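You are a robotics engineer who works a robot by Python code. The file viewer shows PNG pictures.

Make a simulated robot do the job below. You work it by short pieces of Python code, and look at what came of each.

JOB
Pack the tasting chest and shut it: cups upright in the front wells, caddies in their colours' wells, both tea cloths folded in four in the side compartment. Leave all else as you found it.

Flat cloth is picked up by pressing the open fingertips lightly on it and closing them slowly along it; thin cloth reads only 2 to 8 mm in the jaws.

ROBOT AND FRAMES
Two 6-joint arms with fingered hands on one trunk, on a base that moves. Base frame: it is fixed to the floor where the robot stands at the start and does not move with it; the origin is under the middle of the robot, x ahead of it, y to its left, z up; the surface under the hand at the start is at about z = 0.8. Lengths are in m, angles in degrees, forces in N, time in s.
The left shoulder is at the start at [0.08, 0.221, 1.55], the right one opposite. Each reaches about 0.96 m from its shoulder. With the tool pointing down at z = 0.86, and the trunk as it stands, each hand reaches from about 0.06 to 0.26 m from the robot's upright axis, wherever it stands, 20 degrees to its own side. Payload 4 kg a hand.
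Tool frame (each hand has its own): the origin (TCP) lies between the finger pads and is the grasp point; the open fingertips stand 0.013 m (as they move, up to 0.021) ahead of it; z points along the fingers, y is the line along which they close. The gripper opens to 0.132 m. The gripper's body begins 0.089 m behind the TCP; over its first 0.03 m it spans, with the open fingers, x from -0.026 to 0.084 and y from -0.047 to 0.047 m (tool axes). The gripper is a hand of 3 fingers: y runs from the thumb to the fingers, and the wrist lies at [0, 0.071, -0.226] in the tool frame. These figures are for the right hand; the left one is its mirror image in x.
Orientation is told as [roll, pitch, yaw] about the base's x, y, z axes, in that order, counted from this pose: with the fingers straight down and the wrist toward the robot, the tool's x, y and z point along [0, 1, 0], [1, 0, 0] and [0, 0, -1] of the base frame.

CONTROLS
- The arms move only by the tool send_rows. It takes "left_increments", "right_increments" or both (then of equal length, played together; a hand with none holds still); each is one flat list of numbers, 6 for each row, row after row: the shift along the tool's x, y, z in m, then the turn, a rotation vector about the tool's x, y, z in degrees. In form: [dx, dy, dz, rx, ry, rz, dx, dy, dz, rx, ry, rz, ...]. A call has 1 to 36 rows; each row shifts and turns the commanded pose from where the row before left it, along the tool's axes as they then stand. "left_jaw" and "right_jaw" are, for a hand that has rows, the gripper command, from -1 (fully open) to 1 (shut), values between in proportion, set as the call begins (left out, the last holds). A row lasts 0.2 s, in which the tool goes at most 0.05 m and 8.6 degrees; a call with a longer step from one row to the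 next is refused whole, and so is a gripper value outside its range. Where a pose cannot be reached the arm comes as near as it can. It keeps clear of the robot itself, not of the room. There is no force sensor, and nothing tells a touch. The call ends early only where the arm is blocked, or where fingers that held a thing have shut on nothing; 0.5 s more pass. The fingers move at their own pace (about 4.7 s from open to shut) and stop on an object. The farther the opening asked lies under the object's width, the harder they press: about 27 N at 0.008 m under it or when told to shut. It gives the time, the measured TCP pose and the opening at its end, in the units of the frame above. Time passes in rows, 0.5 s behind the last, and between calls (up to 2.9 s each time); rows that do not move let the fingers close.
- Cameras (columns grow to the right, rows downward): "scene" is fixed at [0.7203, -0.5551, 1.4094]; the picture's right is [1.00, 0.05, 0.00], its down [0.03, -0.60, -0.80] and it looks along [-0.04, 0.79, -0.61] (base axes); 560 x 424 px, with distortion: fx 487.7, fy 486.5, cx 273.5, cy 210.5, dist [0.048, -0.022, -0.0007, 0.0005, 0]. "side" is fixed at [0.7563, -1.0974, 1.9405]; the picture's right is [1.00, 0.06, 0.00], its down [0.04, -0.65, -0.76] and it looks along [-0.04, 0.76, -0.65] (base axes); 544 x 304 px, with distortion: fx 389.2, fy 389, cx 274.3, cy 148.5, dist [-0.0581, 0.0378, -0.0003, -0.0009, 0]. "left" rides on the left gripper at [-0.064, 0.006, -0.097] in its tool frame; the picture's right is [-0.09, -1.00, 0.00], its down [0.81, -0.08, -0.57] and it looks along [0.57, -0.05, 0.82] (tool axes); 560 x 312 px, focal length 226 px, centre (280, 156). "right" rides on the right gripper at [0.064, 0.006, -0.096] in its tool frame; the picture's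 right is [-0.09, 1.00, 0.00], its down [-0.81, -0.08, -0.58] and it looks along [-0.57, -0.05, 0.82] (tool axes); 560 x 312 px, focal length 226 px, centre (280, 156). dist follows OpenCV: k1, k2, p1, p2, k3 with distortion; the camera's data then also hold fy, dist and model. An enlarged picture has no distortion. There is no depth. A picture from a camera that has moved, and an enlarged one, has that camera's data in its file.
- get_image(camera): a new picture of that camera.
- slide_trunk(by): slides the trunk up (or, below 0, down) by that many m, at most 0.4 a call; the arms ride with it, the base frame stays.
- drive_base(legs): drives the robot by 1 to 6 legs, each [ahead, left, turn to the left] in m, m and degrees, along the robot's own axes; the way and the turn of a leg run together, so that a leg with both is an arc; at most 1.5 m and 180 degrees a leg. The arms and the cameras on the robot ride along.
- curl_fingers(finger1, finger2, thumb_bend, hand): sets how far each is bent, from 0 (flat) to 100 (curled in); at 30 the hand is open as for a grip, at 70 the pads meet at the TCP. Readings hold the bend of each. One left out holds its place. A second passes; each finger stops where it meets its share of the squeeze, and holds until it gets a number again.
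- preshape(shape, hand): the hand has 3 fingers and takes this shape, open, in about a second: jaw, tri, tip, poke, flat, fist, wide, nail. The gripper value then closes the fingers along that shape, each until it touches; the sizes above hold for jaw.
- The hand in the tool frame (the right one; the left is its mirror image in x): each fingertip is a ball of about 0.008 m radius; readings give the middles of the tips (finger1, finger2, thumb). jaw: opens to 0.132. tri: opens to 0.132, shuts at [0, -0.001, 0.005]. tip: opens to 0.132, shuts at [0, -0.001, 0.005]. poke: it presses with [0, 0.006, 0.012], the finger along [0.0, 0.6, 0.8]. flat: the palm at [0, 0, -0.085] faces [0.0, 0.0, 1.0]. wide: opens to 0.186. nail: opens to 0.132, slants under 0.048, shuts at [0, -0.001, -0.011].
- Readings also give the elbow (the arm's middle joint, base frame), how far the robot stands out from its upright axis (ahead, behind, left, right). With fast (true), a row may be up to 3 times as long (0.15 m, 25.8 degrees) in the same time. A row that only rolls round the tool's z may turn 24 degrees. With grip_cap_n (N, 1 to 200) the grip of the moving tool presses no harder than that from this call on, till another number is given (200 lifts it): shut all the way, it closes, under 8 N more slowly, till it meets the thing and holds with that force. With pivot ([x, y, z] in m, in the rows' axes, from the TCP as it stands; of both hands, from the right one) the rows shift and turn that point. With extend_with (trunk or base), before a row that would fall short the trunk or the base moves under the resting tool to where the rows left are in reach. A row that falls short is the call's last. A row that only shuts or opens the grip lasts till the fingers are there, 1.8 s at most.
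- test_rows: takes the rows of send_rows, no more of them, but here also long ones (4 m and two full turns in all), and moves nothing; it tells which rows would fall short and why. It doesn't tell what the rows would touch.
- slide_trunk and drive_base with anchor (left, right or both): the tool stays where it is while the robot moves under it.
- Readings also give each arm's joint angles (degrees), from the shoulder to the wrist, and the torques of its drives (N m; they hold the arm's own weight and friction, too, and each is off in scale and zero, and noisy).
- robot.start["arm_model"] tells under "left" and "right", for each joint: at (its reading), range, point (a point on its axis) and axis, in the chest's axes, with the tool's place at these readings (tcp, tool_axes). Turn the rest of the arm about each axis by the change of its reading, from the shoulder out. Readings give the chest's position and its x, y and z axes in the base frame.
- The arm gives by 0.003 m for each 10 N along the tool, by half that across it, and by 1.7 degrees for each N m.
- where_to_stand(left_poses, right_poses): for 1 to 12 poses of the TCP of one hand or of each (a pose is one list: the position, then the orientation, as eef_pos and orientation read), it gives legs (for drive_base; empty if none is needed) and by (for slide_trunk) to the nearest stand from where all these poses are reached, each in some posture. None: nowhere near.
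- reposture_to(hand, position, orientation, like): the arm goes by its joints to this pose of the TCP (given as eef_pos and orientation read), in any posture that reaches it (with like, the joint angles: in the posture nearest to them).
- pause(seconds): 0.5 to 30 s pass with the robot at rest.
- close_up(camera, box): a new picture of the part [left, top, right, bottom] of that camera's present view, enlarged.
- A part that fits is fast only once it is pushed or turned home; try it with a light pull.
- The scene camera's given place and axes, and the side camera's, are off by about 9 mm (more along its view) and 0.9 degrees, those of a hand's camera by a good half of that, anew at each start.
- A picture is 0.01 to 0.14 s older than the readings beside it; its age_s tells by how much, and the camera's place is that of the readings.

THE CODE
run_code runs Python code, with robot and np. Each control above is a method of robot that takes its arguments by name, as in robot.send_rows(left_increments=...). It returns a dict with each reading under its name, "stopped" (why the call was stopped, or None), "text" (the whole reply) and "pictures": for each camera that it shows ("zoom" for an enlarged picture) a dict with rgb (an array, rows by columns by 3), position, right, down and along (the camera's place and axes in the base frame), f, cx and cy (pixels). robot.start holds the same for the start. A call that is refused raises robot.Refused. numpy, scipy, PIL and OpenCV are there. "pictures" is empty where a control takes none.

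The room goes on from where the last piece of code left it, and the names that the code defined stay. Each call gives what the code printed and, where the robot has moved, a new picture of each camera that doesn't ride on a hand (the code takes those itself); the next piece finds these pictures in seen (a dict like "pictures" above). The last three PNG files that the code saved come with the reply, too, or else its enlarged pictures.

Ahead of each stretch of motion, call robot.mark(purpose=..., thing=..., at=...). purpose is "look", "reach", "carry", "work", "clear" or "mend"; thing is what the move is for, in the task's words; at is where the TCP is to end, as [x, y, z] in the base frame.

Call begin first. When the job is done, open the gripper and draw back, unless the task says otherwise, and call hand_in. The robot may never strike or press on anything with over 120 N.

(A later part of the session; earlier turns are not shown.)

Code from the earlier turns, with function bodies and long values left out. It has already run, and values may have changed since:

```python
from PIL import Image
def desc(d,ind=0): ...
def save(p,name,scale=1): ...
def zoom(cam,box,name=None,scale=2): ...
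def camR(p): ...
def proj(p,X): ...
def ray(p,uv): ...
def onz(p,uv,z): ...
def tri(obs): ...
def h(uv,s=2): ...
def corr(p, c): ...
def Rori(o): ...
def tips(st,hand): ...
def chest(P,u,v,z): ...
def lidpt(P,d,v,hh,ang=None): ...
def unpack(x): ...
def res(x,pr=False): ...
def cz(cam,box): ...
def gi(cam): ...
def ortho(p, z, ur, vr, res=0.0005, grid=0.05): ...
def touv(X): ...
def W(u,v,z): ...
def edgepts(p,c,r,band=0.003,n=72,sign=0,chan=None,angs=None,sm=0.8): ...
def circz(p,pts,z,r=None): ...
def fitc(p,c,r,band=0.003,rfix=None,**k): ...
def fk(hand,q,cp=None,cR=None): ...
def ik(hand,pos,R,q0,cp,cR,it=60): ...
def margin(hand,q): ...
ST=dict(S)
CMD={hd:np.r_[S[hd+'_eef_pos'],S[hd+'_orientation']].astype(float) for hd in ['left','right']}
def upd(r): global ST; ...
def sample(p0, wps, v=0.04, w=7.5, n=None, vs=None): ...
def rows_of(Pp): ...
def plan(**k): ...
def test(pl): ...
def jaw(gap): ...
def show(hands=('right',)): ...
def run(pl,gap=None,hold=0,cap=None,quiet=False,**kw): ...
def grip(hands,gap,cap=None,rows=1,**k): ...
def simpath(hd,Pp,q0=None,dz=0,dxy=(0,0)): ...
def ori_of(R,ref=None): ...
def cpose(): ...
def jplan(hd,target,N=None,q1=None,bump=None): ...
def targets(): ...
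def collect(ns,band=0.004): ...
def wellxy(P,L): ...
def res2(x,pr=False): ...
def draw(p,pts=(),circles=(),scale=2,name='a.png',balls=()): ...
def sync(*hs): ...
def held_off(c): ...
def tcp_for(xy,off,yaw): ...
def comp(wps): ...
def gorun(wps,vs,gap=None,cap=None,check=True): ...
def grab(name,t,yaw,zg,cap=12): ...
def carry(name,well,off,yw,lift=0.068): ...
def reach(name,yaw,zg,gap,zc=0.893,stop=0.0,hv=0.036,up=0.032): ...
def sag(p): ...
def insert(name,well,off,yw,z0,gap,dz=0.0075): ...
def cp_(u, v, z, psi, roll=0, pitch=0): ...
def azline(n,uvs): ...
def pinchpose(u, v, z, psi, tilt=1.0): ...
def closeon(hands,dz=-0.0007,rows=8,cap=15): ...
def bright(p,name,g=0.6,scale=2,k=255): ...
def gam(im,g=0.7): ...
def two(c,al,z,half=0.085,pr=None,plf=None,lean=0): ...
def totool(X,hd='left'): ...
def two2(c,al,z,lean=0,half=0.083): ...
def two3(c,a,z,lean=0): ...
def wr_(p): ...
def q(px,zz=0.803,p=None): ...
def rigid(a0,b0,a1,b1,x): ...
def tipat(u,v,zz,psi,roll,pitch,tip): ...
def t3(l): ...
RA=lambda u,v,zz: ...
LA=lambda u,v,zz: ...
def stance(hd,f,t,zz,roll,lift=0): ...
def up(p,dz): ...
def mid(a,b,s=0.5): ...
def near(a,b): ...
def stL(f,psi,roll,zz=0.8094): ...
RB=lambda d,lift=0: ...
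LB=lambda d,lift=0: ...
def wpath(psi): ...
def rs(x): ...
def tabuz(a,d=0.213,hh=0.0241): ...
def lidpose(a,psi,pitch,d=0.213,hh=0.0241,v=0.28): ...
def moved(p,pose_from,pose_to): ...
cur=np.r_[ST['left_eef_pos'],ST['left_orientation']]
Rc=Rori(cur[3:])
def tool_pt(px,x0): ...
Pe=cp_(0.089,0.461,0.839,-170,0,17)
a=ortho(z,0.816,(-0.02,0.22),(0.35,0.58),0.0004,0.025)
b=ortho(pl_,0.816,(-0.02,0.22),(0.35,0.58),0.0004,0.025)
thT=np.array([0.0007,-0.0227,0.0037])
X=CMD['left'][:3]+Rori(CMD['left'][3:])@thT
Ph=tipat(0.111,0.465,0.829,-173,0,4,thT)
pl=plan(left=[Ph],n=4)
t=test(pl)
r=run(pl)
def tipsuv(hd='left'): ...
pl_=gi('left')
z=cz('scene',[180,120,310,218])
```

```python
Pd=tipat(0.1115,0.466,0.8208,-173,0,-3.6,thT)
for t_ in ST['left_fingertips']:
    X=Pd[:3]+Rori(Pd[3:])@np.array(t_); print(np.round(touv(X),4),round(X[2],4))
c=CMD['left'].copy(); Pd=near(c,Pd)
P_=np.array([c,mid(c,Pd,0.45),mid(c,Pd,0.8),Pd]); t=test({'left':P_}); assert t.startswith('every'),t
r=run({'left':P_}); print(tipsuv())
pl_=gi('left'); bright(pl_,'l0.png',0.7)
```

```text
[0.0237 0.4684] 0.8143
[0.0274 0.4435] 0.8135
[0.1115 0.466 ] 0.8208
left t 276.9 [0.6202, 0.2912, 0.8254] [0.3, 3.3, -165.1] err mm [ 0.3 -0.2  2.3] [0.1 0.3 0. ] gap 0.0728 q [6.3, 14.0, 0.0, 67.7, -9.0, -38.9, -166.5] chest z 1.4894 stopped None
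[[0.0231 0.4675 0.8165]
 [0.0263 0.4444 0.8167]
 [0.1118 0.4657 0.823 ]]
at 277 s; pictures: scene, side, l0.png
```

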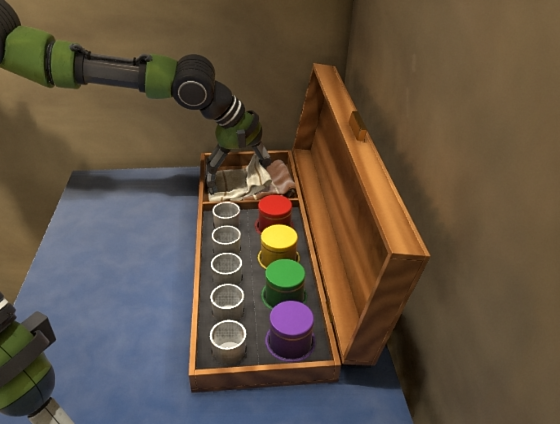

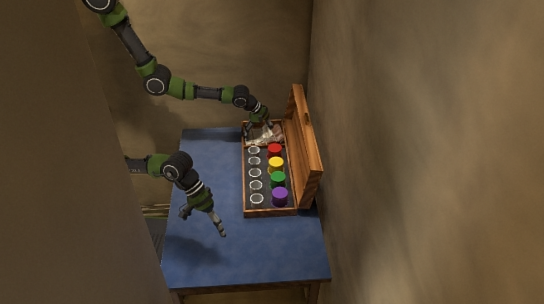

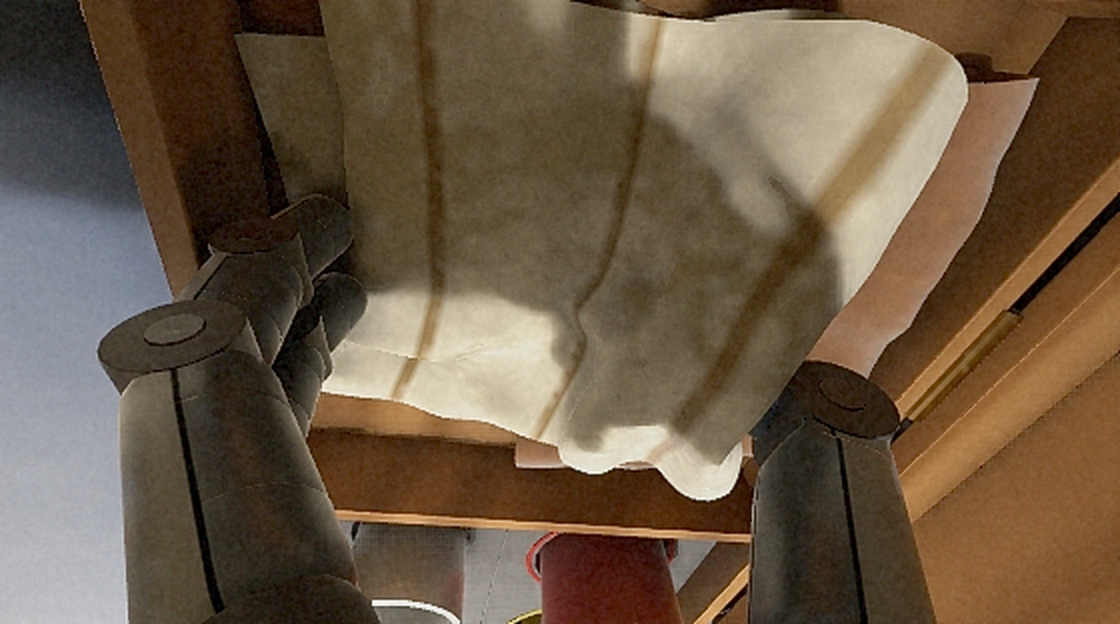

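```python
r=upd(robot.curl_fingers(finger1=56,finger2=56,hand='left')); show(['left']); print(ST['left_fingertips'],ST['left_bend'],r['stopped']); print(tipsuv())
pl_=gi('left'); bright(pl_,'l0.png',0.7)
z=cz('scene',[180,120,310,218]); bright(z,'z.png',0.8)
a=ortho(z,0.816,(-0.02,0.22),(0.35,0.58),0.0004,0.025); b=ortho(pl_,0.816,(-0.02,0.22),(0.35,0.58),0.0004,0.025)
Image.fromarray(np.hstack([gam(a),gam(b,0.55)])).save('a.png')
```

```text
left t 278.2 [0.6202, 0.2911, 0.8247] [0.3, 3.4, -165.1] err mm [ 0.3 -0.3  1.6] [0.1 0.2 0. ] gap 0.0409 q [6.3, 13.9, 0.0, 67.6, -9.1, -38.7, -166.4] chest z 1.4893 stopped None
[[-0.0124, 0.0316, 0.0051], [0.0119, 0.0311, 0.0045], [0.0007, -0.0227, 0.0037]] [55.0, 55.0, 62.0] None
[[0.0564 0.472  0.8177]
 [0.0599 0.4479 0.8184]
 [0.1118 0.4656 0.8224]]
at 278 s; pictures: scene, side, l0.png, z.png, a.png
```

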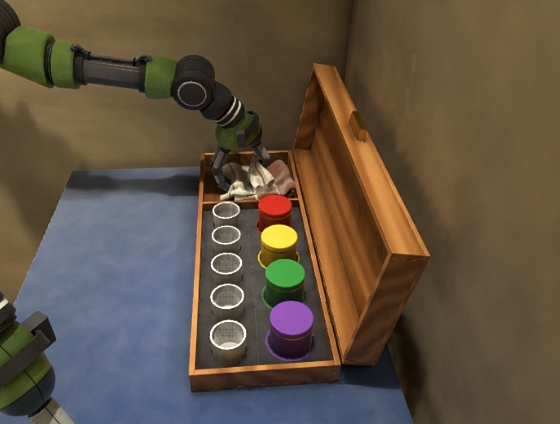

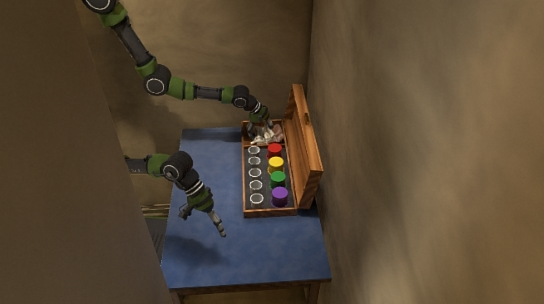

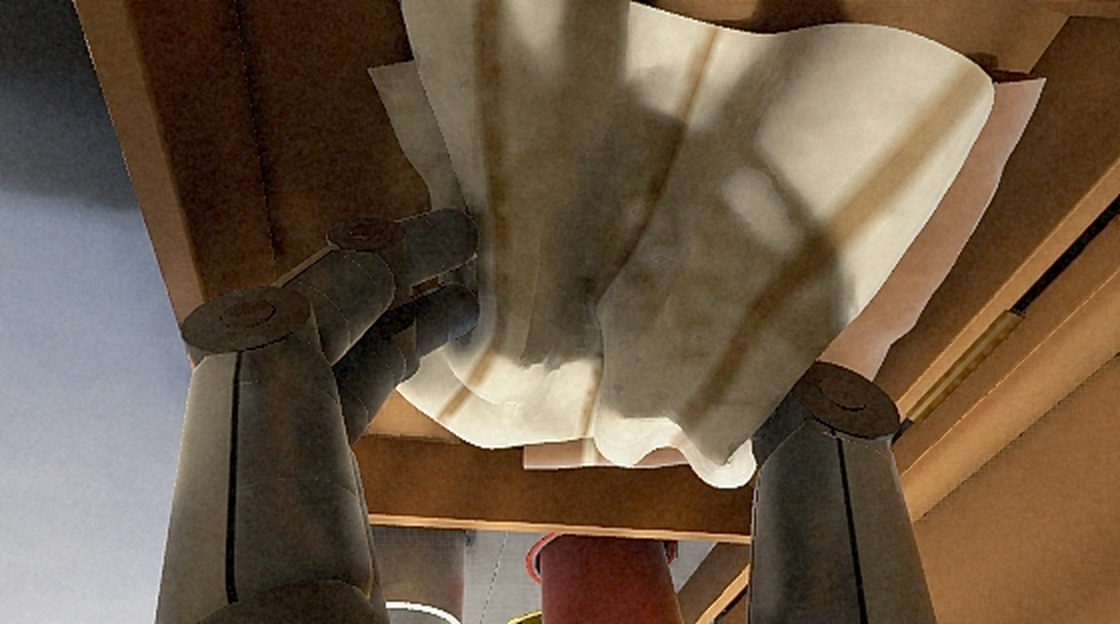

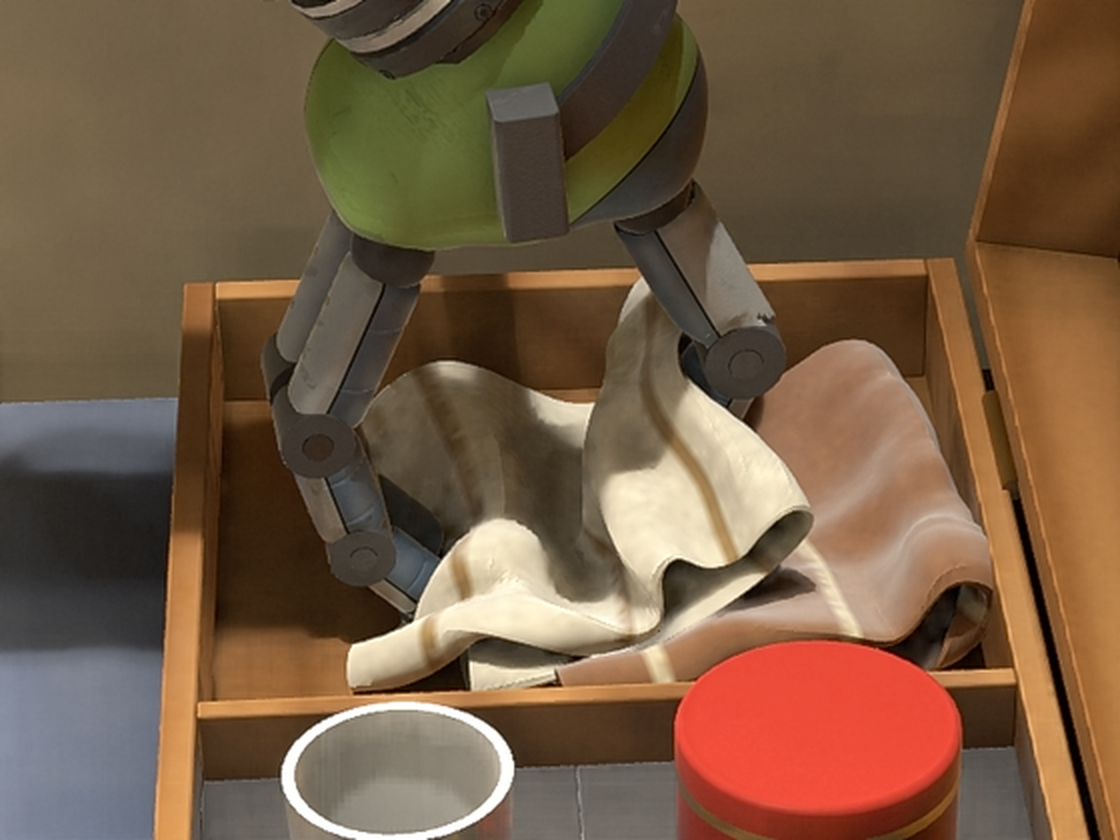

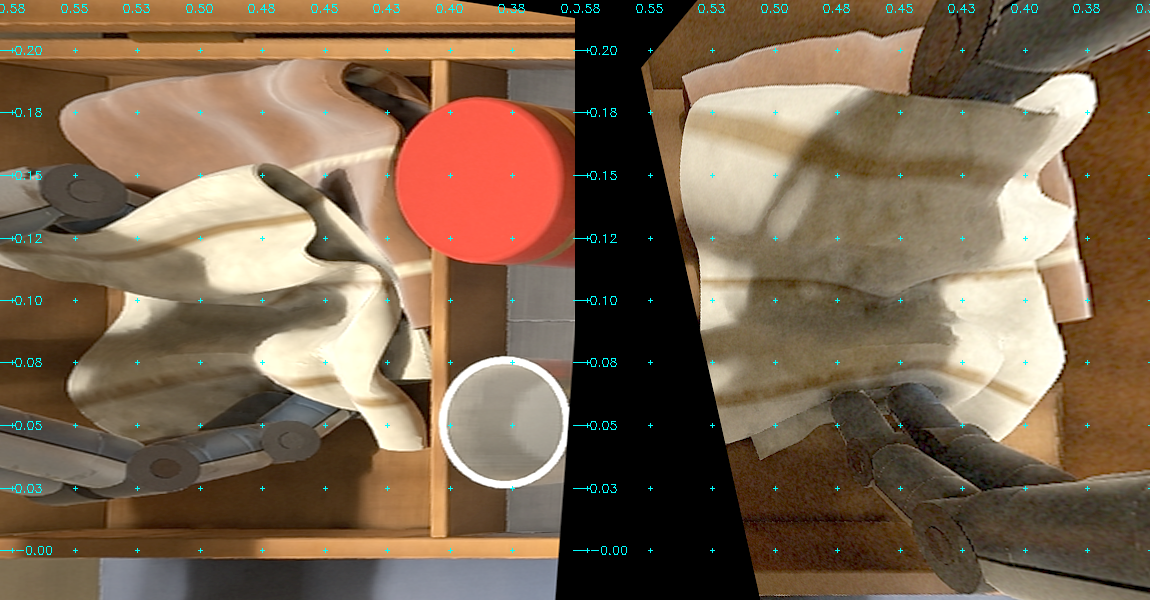

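```python
fM=np.array([0,0.0305,0.0048])
def fp(u,zz,pitch,psi=-172,v=0.46): return tipat(u,v,zz,psi,0,pitch,fM)
wl=[fp(0.059,0.828,-5),fp(0.074,0.8325,-9),fp(0.095,0.834,-14),fp(0.115,0.835,-18),fp(0.132,0.838,-20)]
for p_ in wl:
    X=p_[:3]+Rori(p_[3:])@thT; print(np.round(touv(X),4),round(X[2],4))
pl=plan(left=wl,vs=[0.008,0.011,0.012,0.012,0.01]); t=test(pl); print(t,len(pl['left'])); print(simpath('left',pl['left'])[:,4:].round(0).T); assert t.startswith('every')
robot.mark(purpose='work',thing='white tea cloth',at=[float(x) for x in wl[-1][:3]])
r=run(pl); print(tipsuv())
pl_=gi('left'); bright(pl_,'l0.png',0.7)
z=cz('scene',[180,120,310,218]); bright(z,'z.png',0.8)
a=ortho(z,0.816,(-0.02,0.22),(0.35,0.58),0.0004,0.025); b=ortho(pl_,0.816,(-0.02,0.22),(0.35,0.58),0.0004,0.025)
Image.fromarray(np.hstack([gam(a),gam(b,0.55)])).save('a.png')
```

```text
[0.1115 0.4667] 0.8337
[0.126  0.4667] 0.8418
[0.1459 0.4667] 0.8478
[0.1649 0.4667] 0.8524
[0.1812 0.4667] 0.8571
every row is in reach
left fingertips at the last pose, as now bent (base frame): [[0.658, 0.304, 0.837], [0.665, 0.281, 0.838], [0.71, 0.307, 0.857]] 10
[[  -9.  -10.  -10.  -11.  -12.  -13.  -15.  -17.  -18.  -19.]
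 [ -38.  -39.  -39.  -36.  -33.  -29.  -26.  -23.  -21.  -21.]
 [-166. -166. -165. -164. -163. -161. -159. -158. -156. -155.]
 [   6.    6.    7.    8.    9.   11.   13.   14.   16.   17.]
 [   0.    0.    0.    0.    0.    0.    0.    0.    0.    0.]]
left t 280.5 [0.6886, 0.3007, 0.8523] [2.7, 19.9, -163.7] err mm [-0.6 -0.6 -0.5] [ 0.2 -0.  -0. ] gap 0.0403 q [6.1, 15.8, 0.0, 64.1, -19.0, -21.1, -155.3] chest z 1.4894 stopped None
[[0.1288 0.4716 0.8362]
 [0.1331 0.4478 0.8375]
 [0.1805 0.4662 0.8566]]
at 280 s; pictures: scene, side, l0.png, z.png, a.png
```

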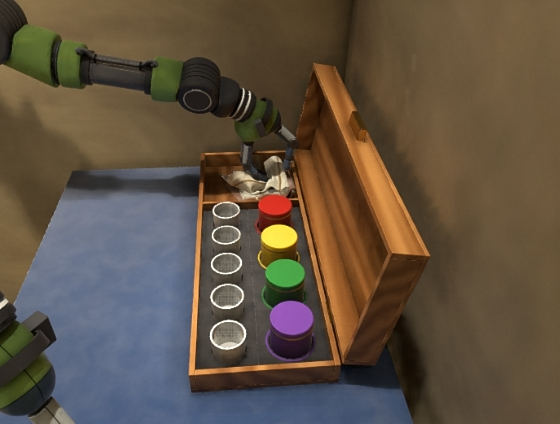

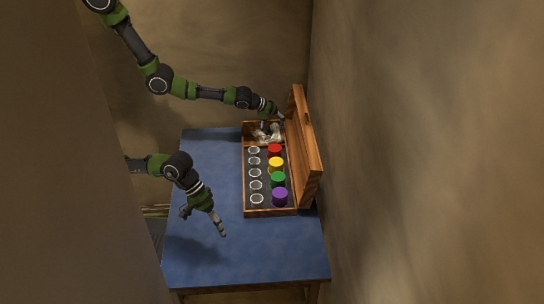

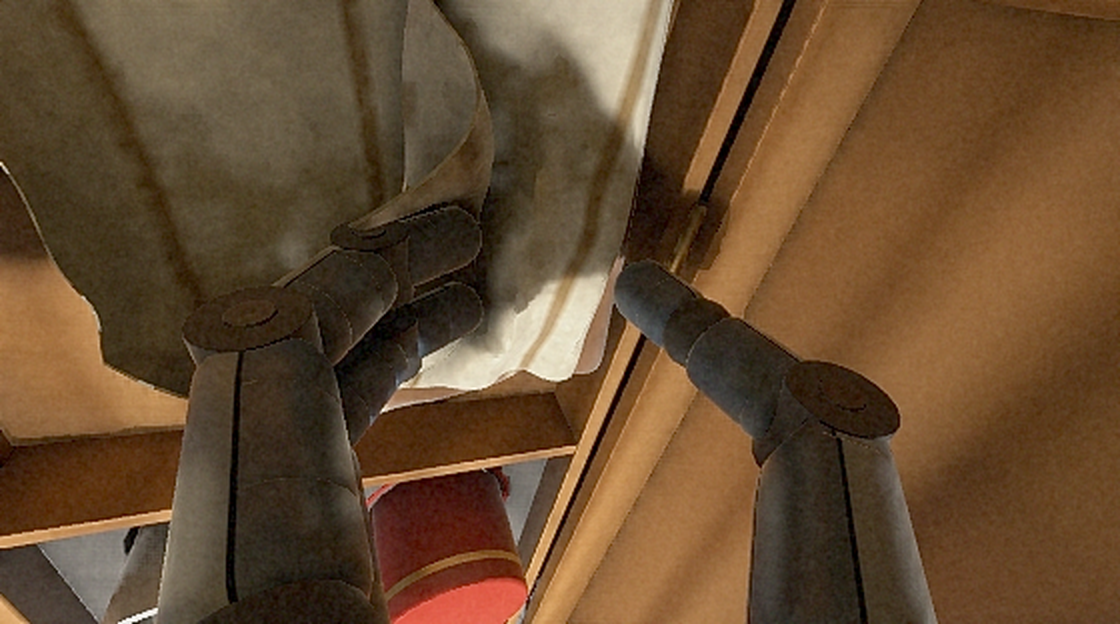

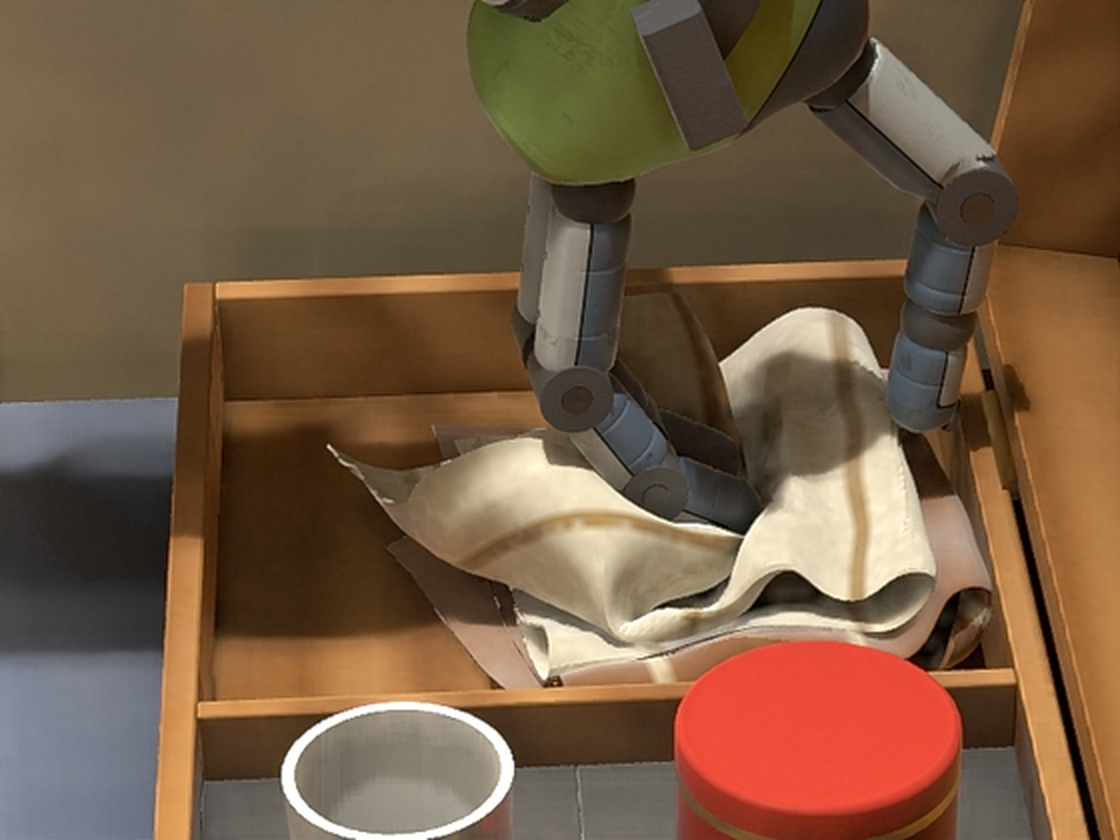

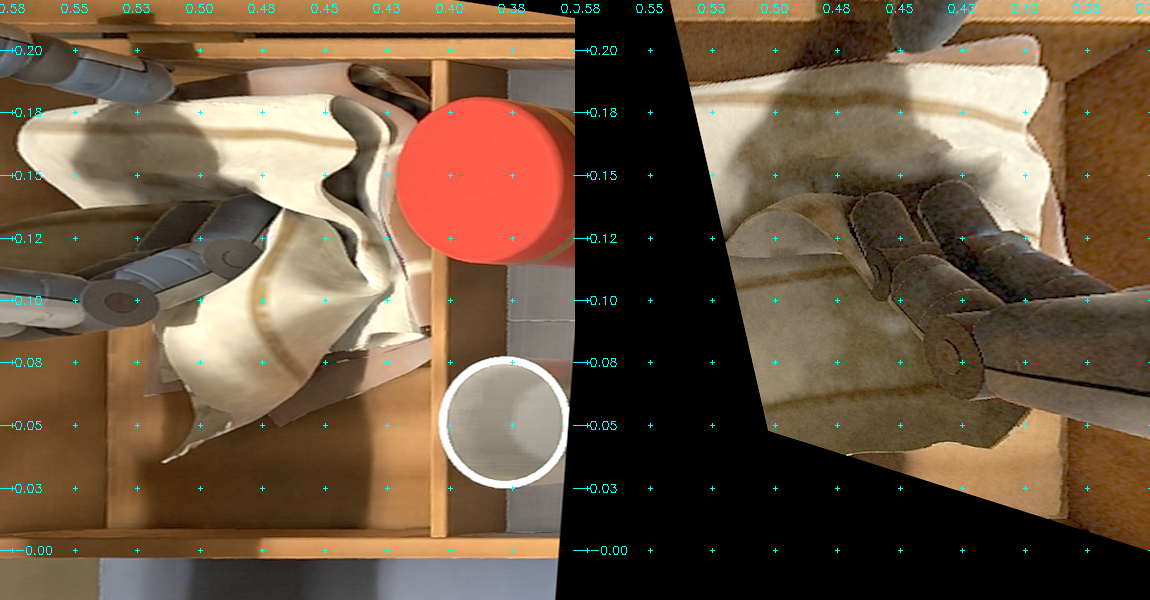

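```python
z3=cz('scene',[212,148,298,210]); bright(z3,'z3.png',0.6)
z2=cz('side',[240,112,290,150]); bright(z2,'z2.png',0.6)
z5=cz('left',[0,0,340,230]); bright(z5,'z5.png',0.5)
```

```text
at 280 s; pictures: z3.png, z2.png, z5.png
```

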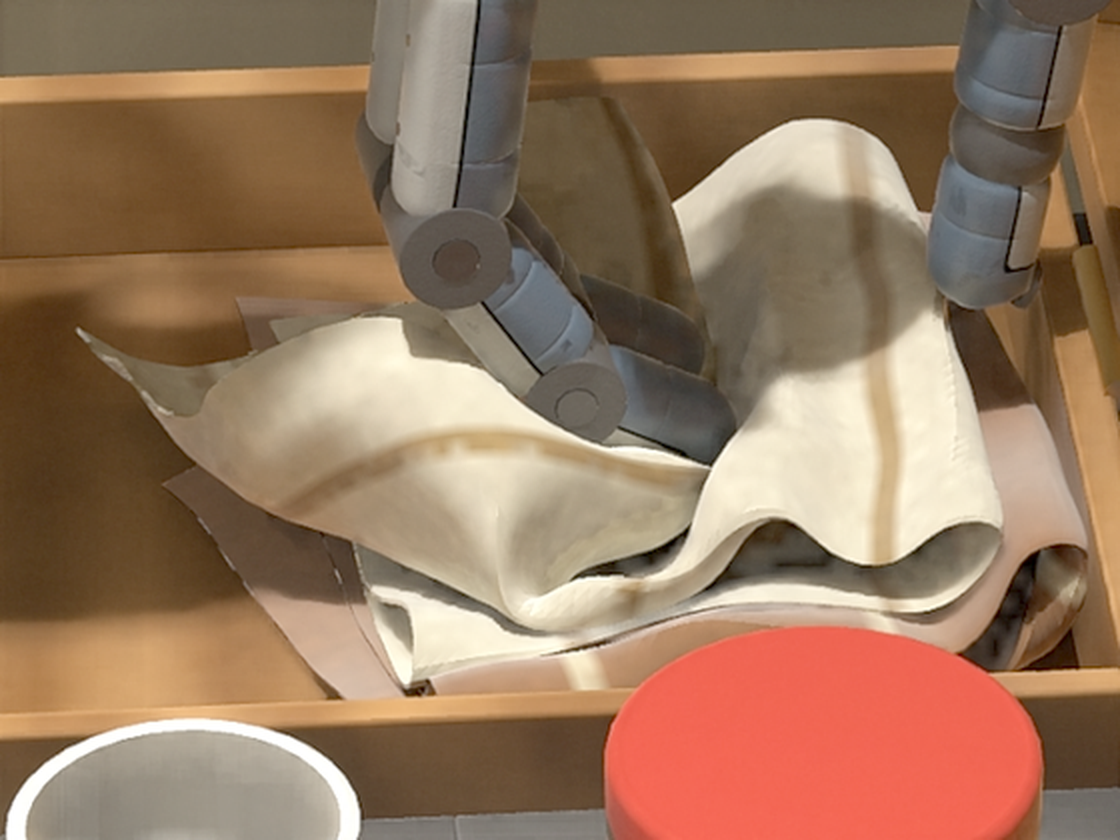

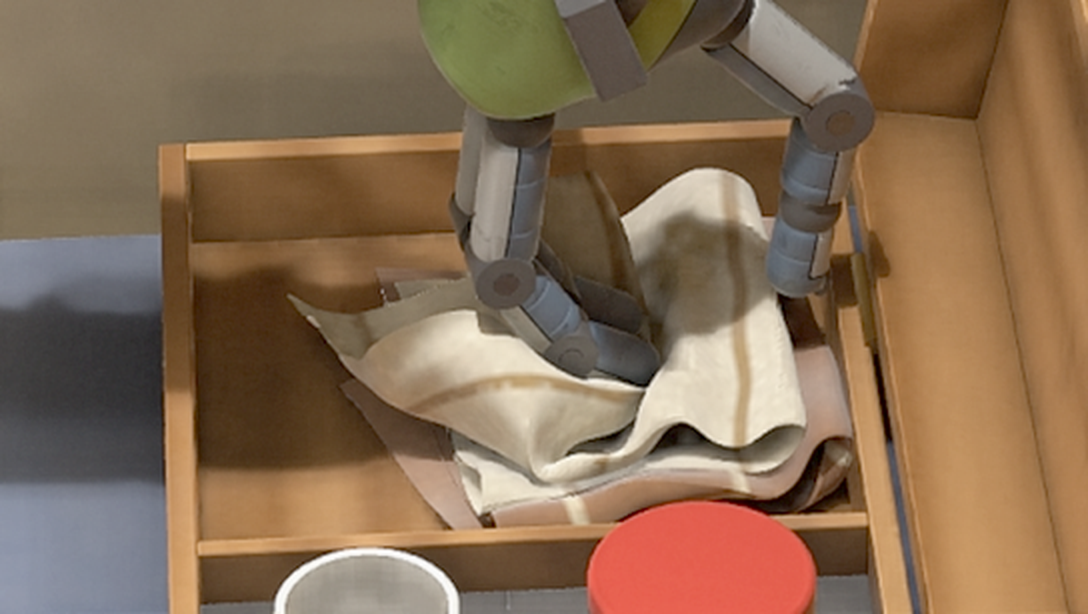

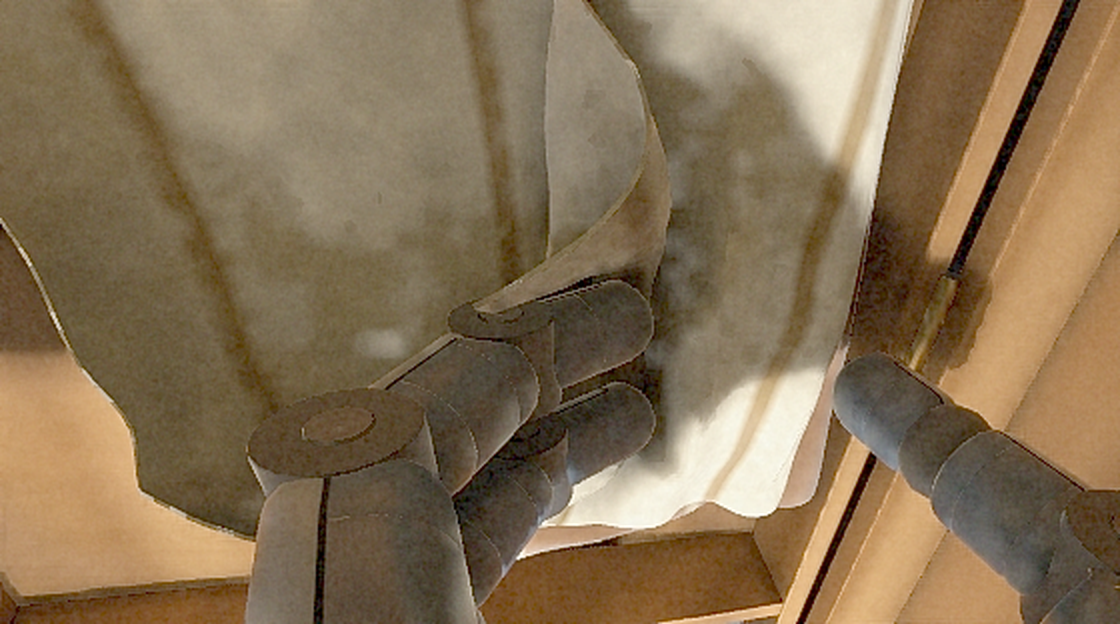

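```python
wl=[fp(0.129,0.833,-22),fp(0.112,0.830,-24),fp(0.096,0.8285,-24)]
robot.mark(purpose='mend',thing='white tea cloth',at=[float(x) for x in wl[-1][:3]])
r=upd(robot.curl_fingers(thumb_bend=45,hand='left')); print(tipsuv(),r['stopped'])
pl=plan(left=wl,vs=[0.005,0.008,0.008]); t=test(pl); print(t,len(pl['left'])); print(simpath('left',pl['left'])[:,4:].round(0).T); assert t.startswith('every')
r=run(pl); print(tipsuv())
z3=cz('scene',[205,145,298,212]); bright(z3,'z3.png',0.6)
pl_=gi('left'); bright(pl_,'l0.png',0.55)
```

```text
[[0.1288 0.4717 0.8363]
 [0.1332 0.4479 0.8376]
 [0.2061 0.4709 0.8652]] None
every row is in reach
left fingertips at the last pose, as now bent (base frame): [[0.623, 0.299, 0.827], [0.63, 0.277, 0.829], [0.697, 0.309, 0.862]] 7
[[ -19.  -21.  -23.  -25.  -25.  -24.  -24.]
 [ -21.  -19.  -17.  -16.  -16.  -17.  -17.]
 [-155. -153. -151. -149. -149. -150. -150.]
 [  17.   19.   21.   23.   23.   22.   22.]
 [   0.    0.    0.    0.    0.    0.    0.]]
left t 283.0 [0.6522, 0.2961, 0.8454] [3.3, 23.6, -163.4] err mm [-0.3 -0.2  0.2] [0.2 0.2 0.1] gap 0.0673 q [5.9, 8.2, 0.0, 71.4, -24.0, -17.5, -150.1] chest z 1.4894 stopped None
[[0.0932 0.472  0.8274]
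 [0.0975 0.4482 0.829 ]
 [0.1684 0.4712 0.8613]]
at 283 s; pictures: scene, side, z3.png, l0.png
```

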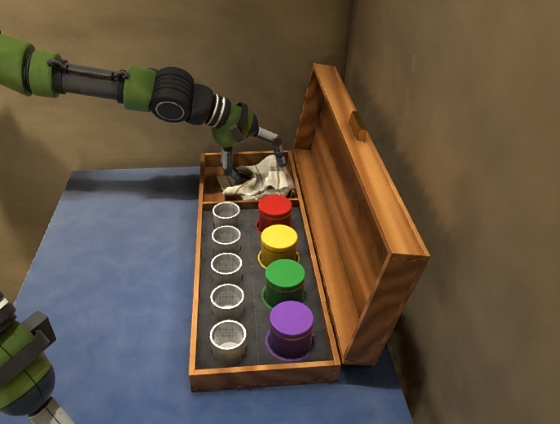

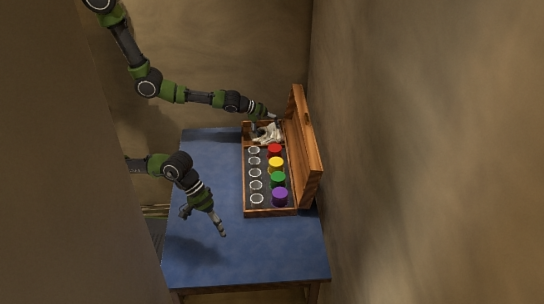

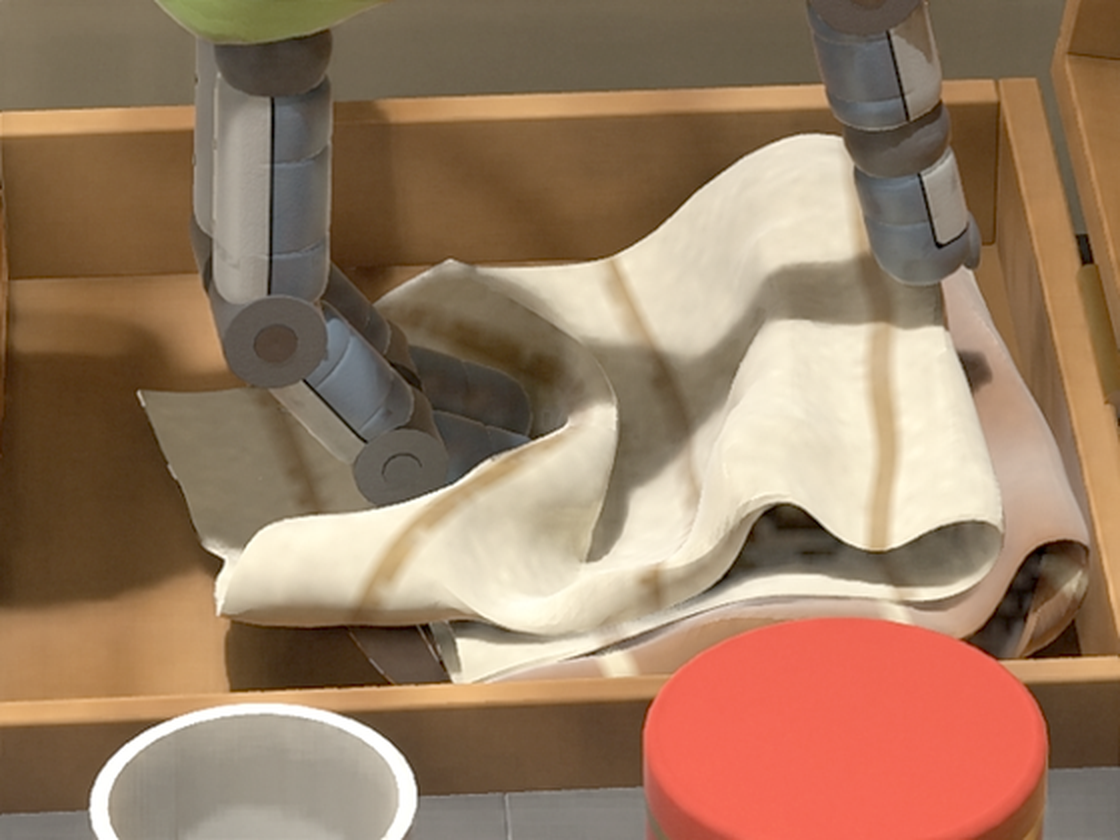

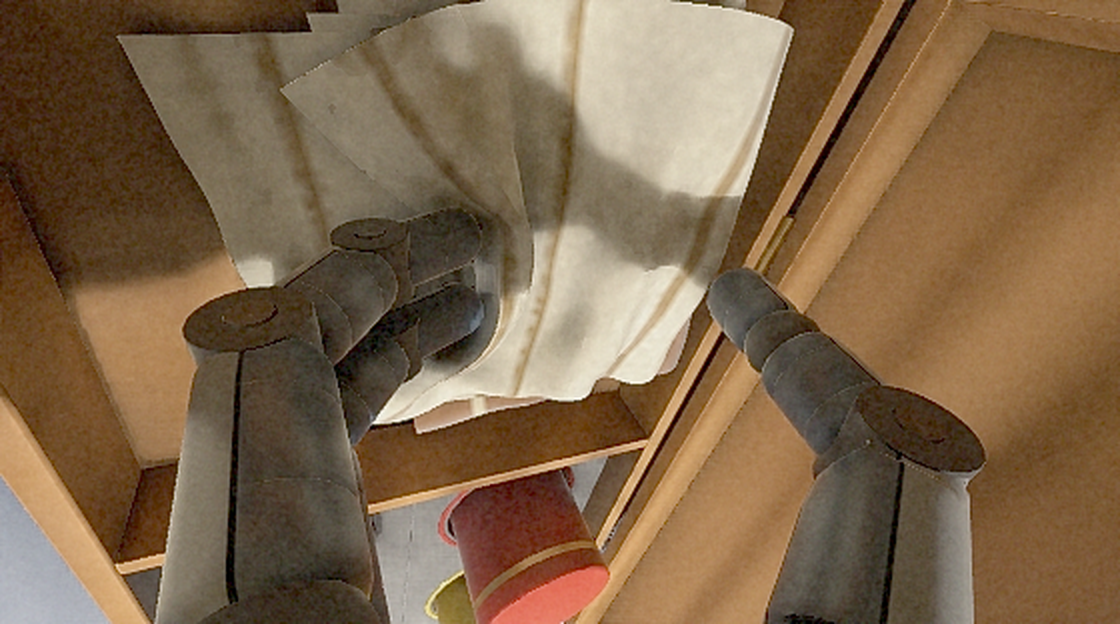

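```python
wl=[fp(0.081,0.8265,-24),fp(0.064,0.8235,-23)]
robot.mark(purpose='mend',thing='white tea cloth',at=[float(x) for x in wl[-1][:3]])
pl=plan(left=wl,vs=[0.008,0.008]); t=test(pl); assert t.startswith('every'),t
r=run(pl); print(tipsuv())
z3=cz('scene',[198,140,298,214]); bright(z3,'z3.png',0.6)
pl_=gi('left'); bright(pl_,'l0.png',0.55)
```

```text
left t 284.5 [0.6206, 0.292, 0.8397] [3.1, 23.0, -163.5] err mm [-0.5  0.1 -0. ] [ 0.3 -0.2  0.1] gap 0.0673 q [5.8, 3.4, 0.0, 76.5, -23.4, -18.4, -150.8] chest z 1.4894 stopped None
[[0.0611 0.4723 0.822 ]
 [0.0654 0.4485 0.8235]
 [0.1367 0.4714 0.8551]]
at 285 s; pictures: scene, side, z3.png, l0.png
```

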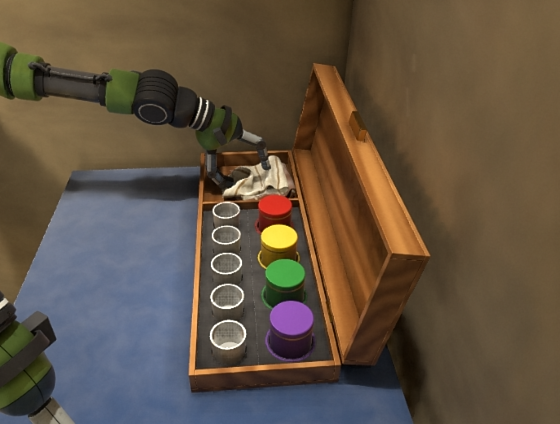

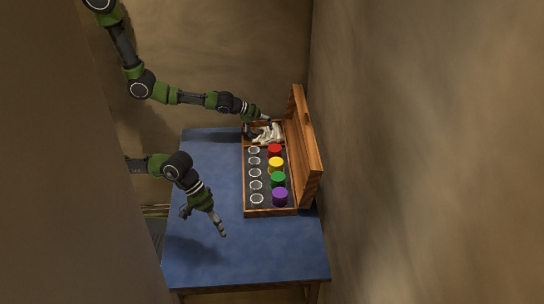

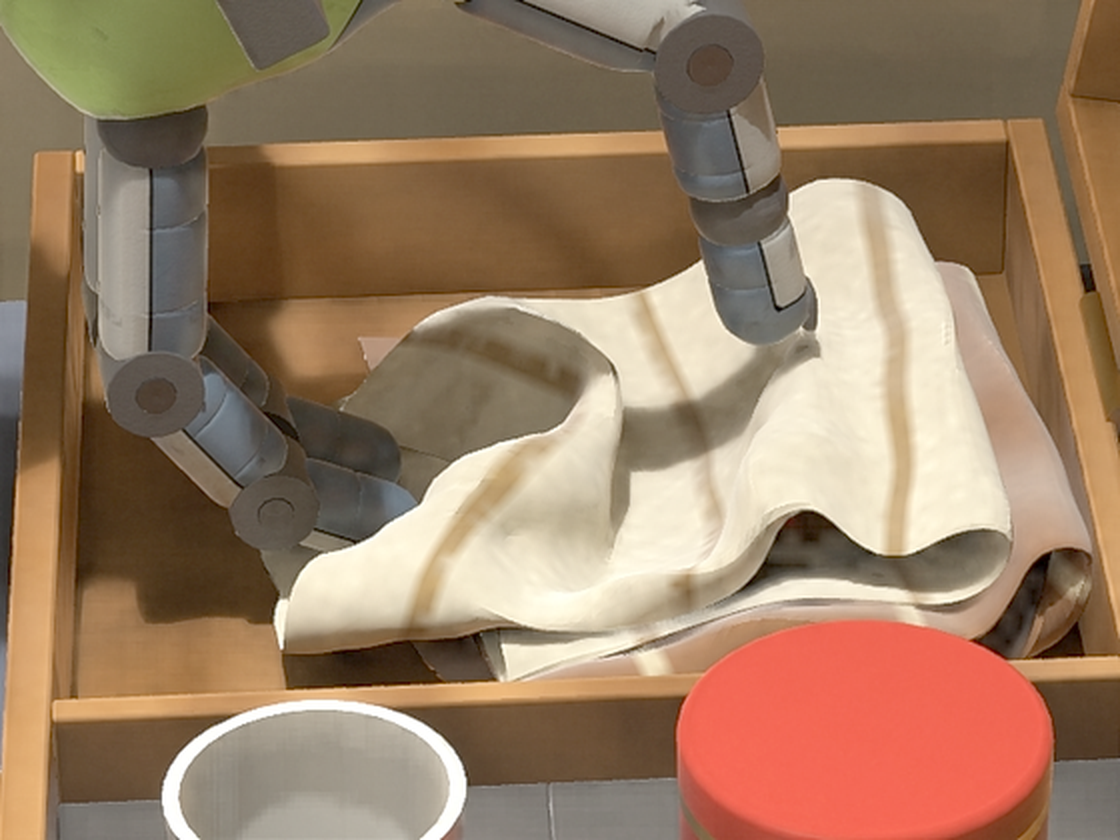

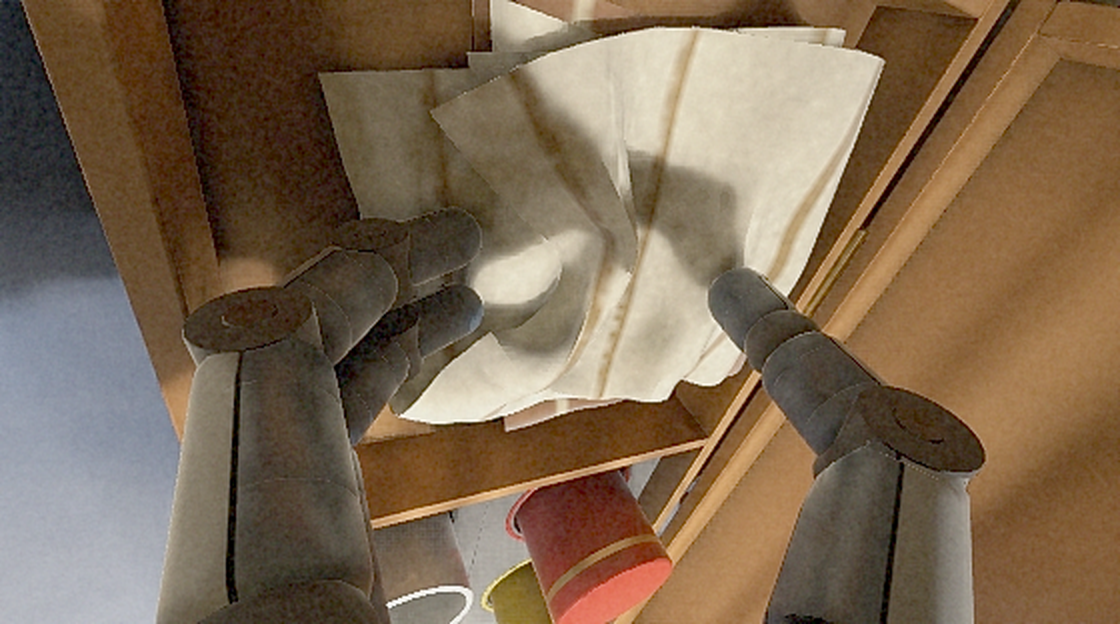

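```python
wl=[fp(0.066,0.842,-23,v=0.464),fp(0.085,0.854,-23,v=0.463),fp(0.105,0.849,-23,v=0.461),fp(0.107,0.838,-23,v=0.461),fp(0.104,0.8285,-23,v=0.461),fp(0.09,0.8258,-23,v=0.461),fp(0.074,0.8228,-23,v=0.461)]
robot.mark(purpose='mend',thing='white tea cloth',at=[float(x) for x in wl[-1][:3]])
P_=np.array([CMD['left']]+wl[:5]+[mid(wl[4],wl[5]),wl[5],mid(wl[5],wl[6]),wl[6]]); t=test({'left':P_}); assert t.startswith('every'),t
r=run({'left':P_}); print(tipsuv())
z3=cz('scene',[198,140,298,214]); bright(z3,'z3.png',0.6)
pl_=gi('left'); bright(pl_,'l0.png',0.55)
```

```text
left t 286.8 [0.6307, 0.2939, 0.8392] [3.1, 23.0, -163.5] err mm [-0.1 -0.4  0.2] [ 0.3 -0.2  0.1] gap 0.067 q [5.9, 5.1, 0.0, 74.4, -23.5, -17.9, -150.7] chest z 1.4894 stopped None
[[0.0722 0.473  0.8221]
 [0.0764 0.4482 0.8225]
 [0.147  0.4719 0.8546]]
at 287 s; pictures: scene, side, z3.png, l0.png
```

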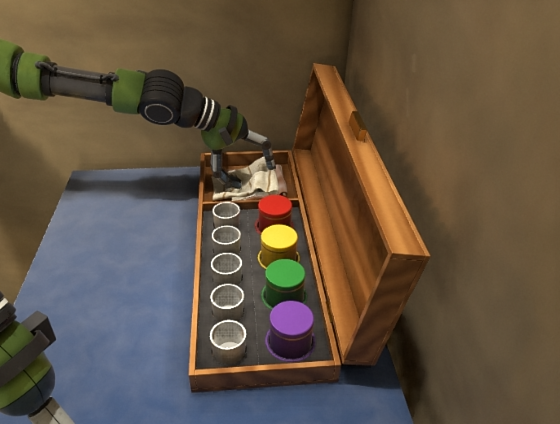

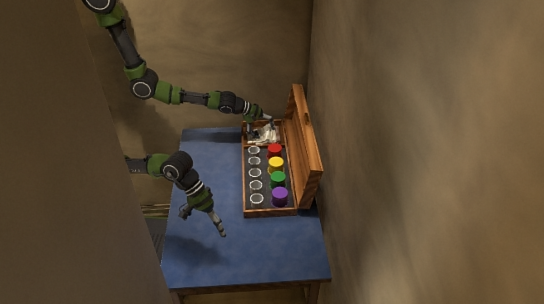

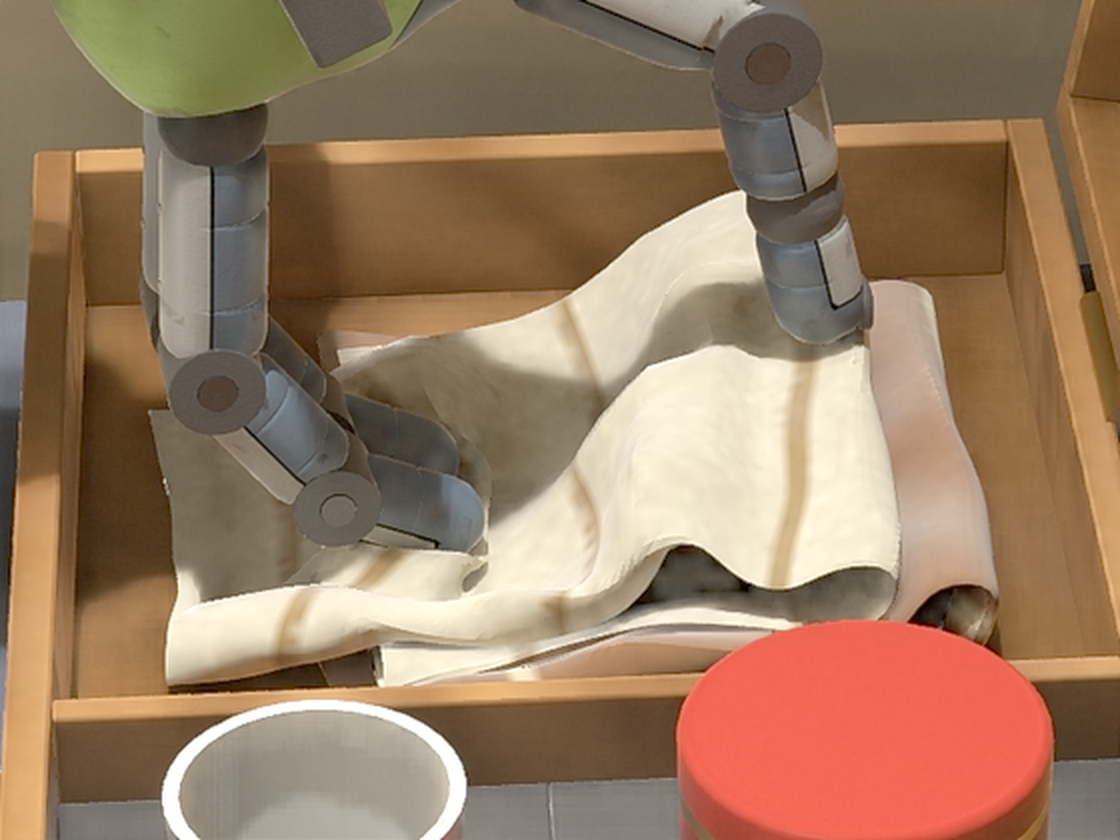

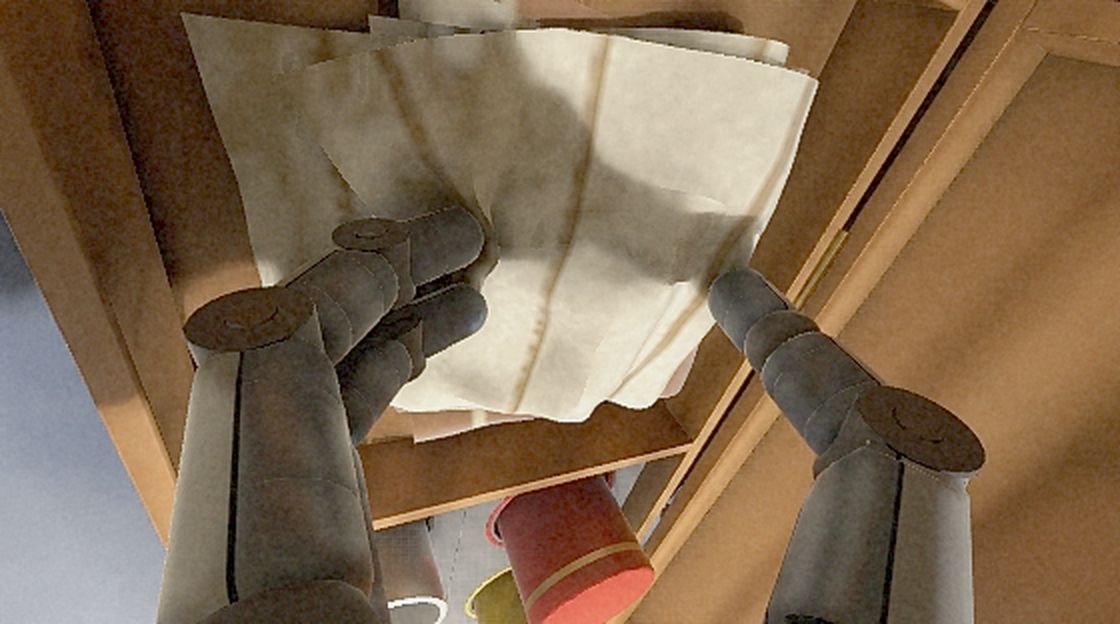

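```python
wl=[fp(0.075,0.838,-21,v=0.461),cp_(0.115,0.463,0.866,-172,0,-10),cp_(0.130,0.463,0.868,-172,0,2)]
robot.mark(purpose='mend',thing='white tea cloth',at=[float(x) for x in wl[-1][:3]])
pl=plan(left=wl,vs=[0.012,0.016,0.016]); t=test(pl); print(len(pl['left']),simpath('left',pl['left'])[:,7].round(0)); assert t.startswith('every'),t
r=run(pl,gap=0.056); print(tipsuv())
z3=cz('scene',[198,140,298,214]); bright(z3,'z3.png',0.6)
pl_=gi('left'); bright(pl_,'l0.png',0.55)
z2=cz('side',[240,112,290,150])
a=ortho(z3,0.822,(-0.02,0.22),(0.35,0.58),0.0004,0.025); b=ortho(pl_,0.822,(-0.02,0.22),(0.35,0.58),0.0004,0.025)
Image.fromarray(np.hstack([gam(a),gam(b,0.55)])).save('a.png')
```

```text
6 [20. 18. 13.  8.  6.  5.]
left t 288.5 [0.6604, 0.2961, 0.8681] [-0.6, -1.8, -164.0] err mm [-0.5 -0.1  0.1] [ 0.4 -0.1  0.1] gap 0.0555 q [6.1, 23.1, 0.0, 62.8, -8.8, -48.4, -166.7] chest z 1.4894 stopped None
[[0.0918 0.4698 0.8643]
 [0.0953 0.4463 0.863 ]
 [0.1666 0.467  0.8622]]
at 288 s; pictures: scene, side, z3.png, l0.png, a.png
```

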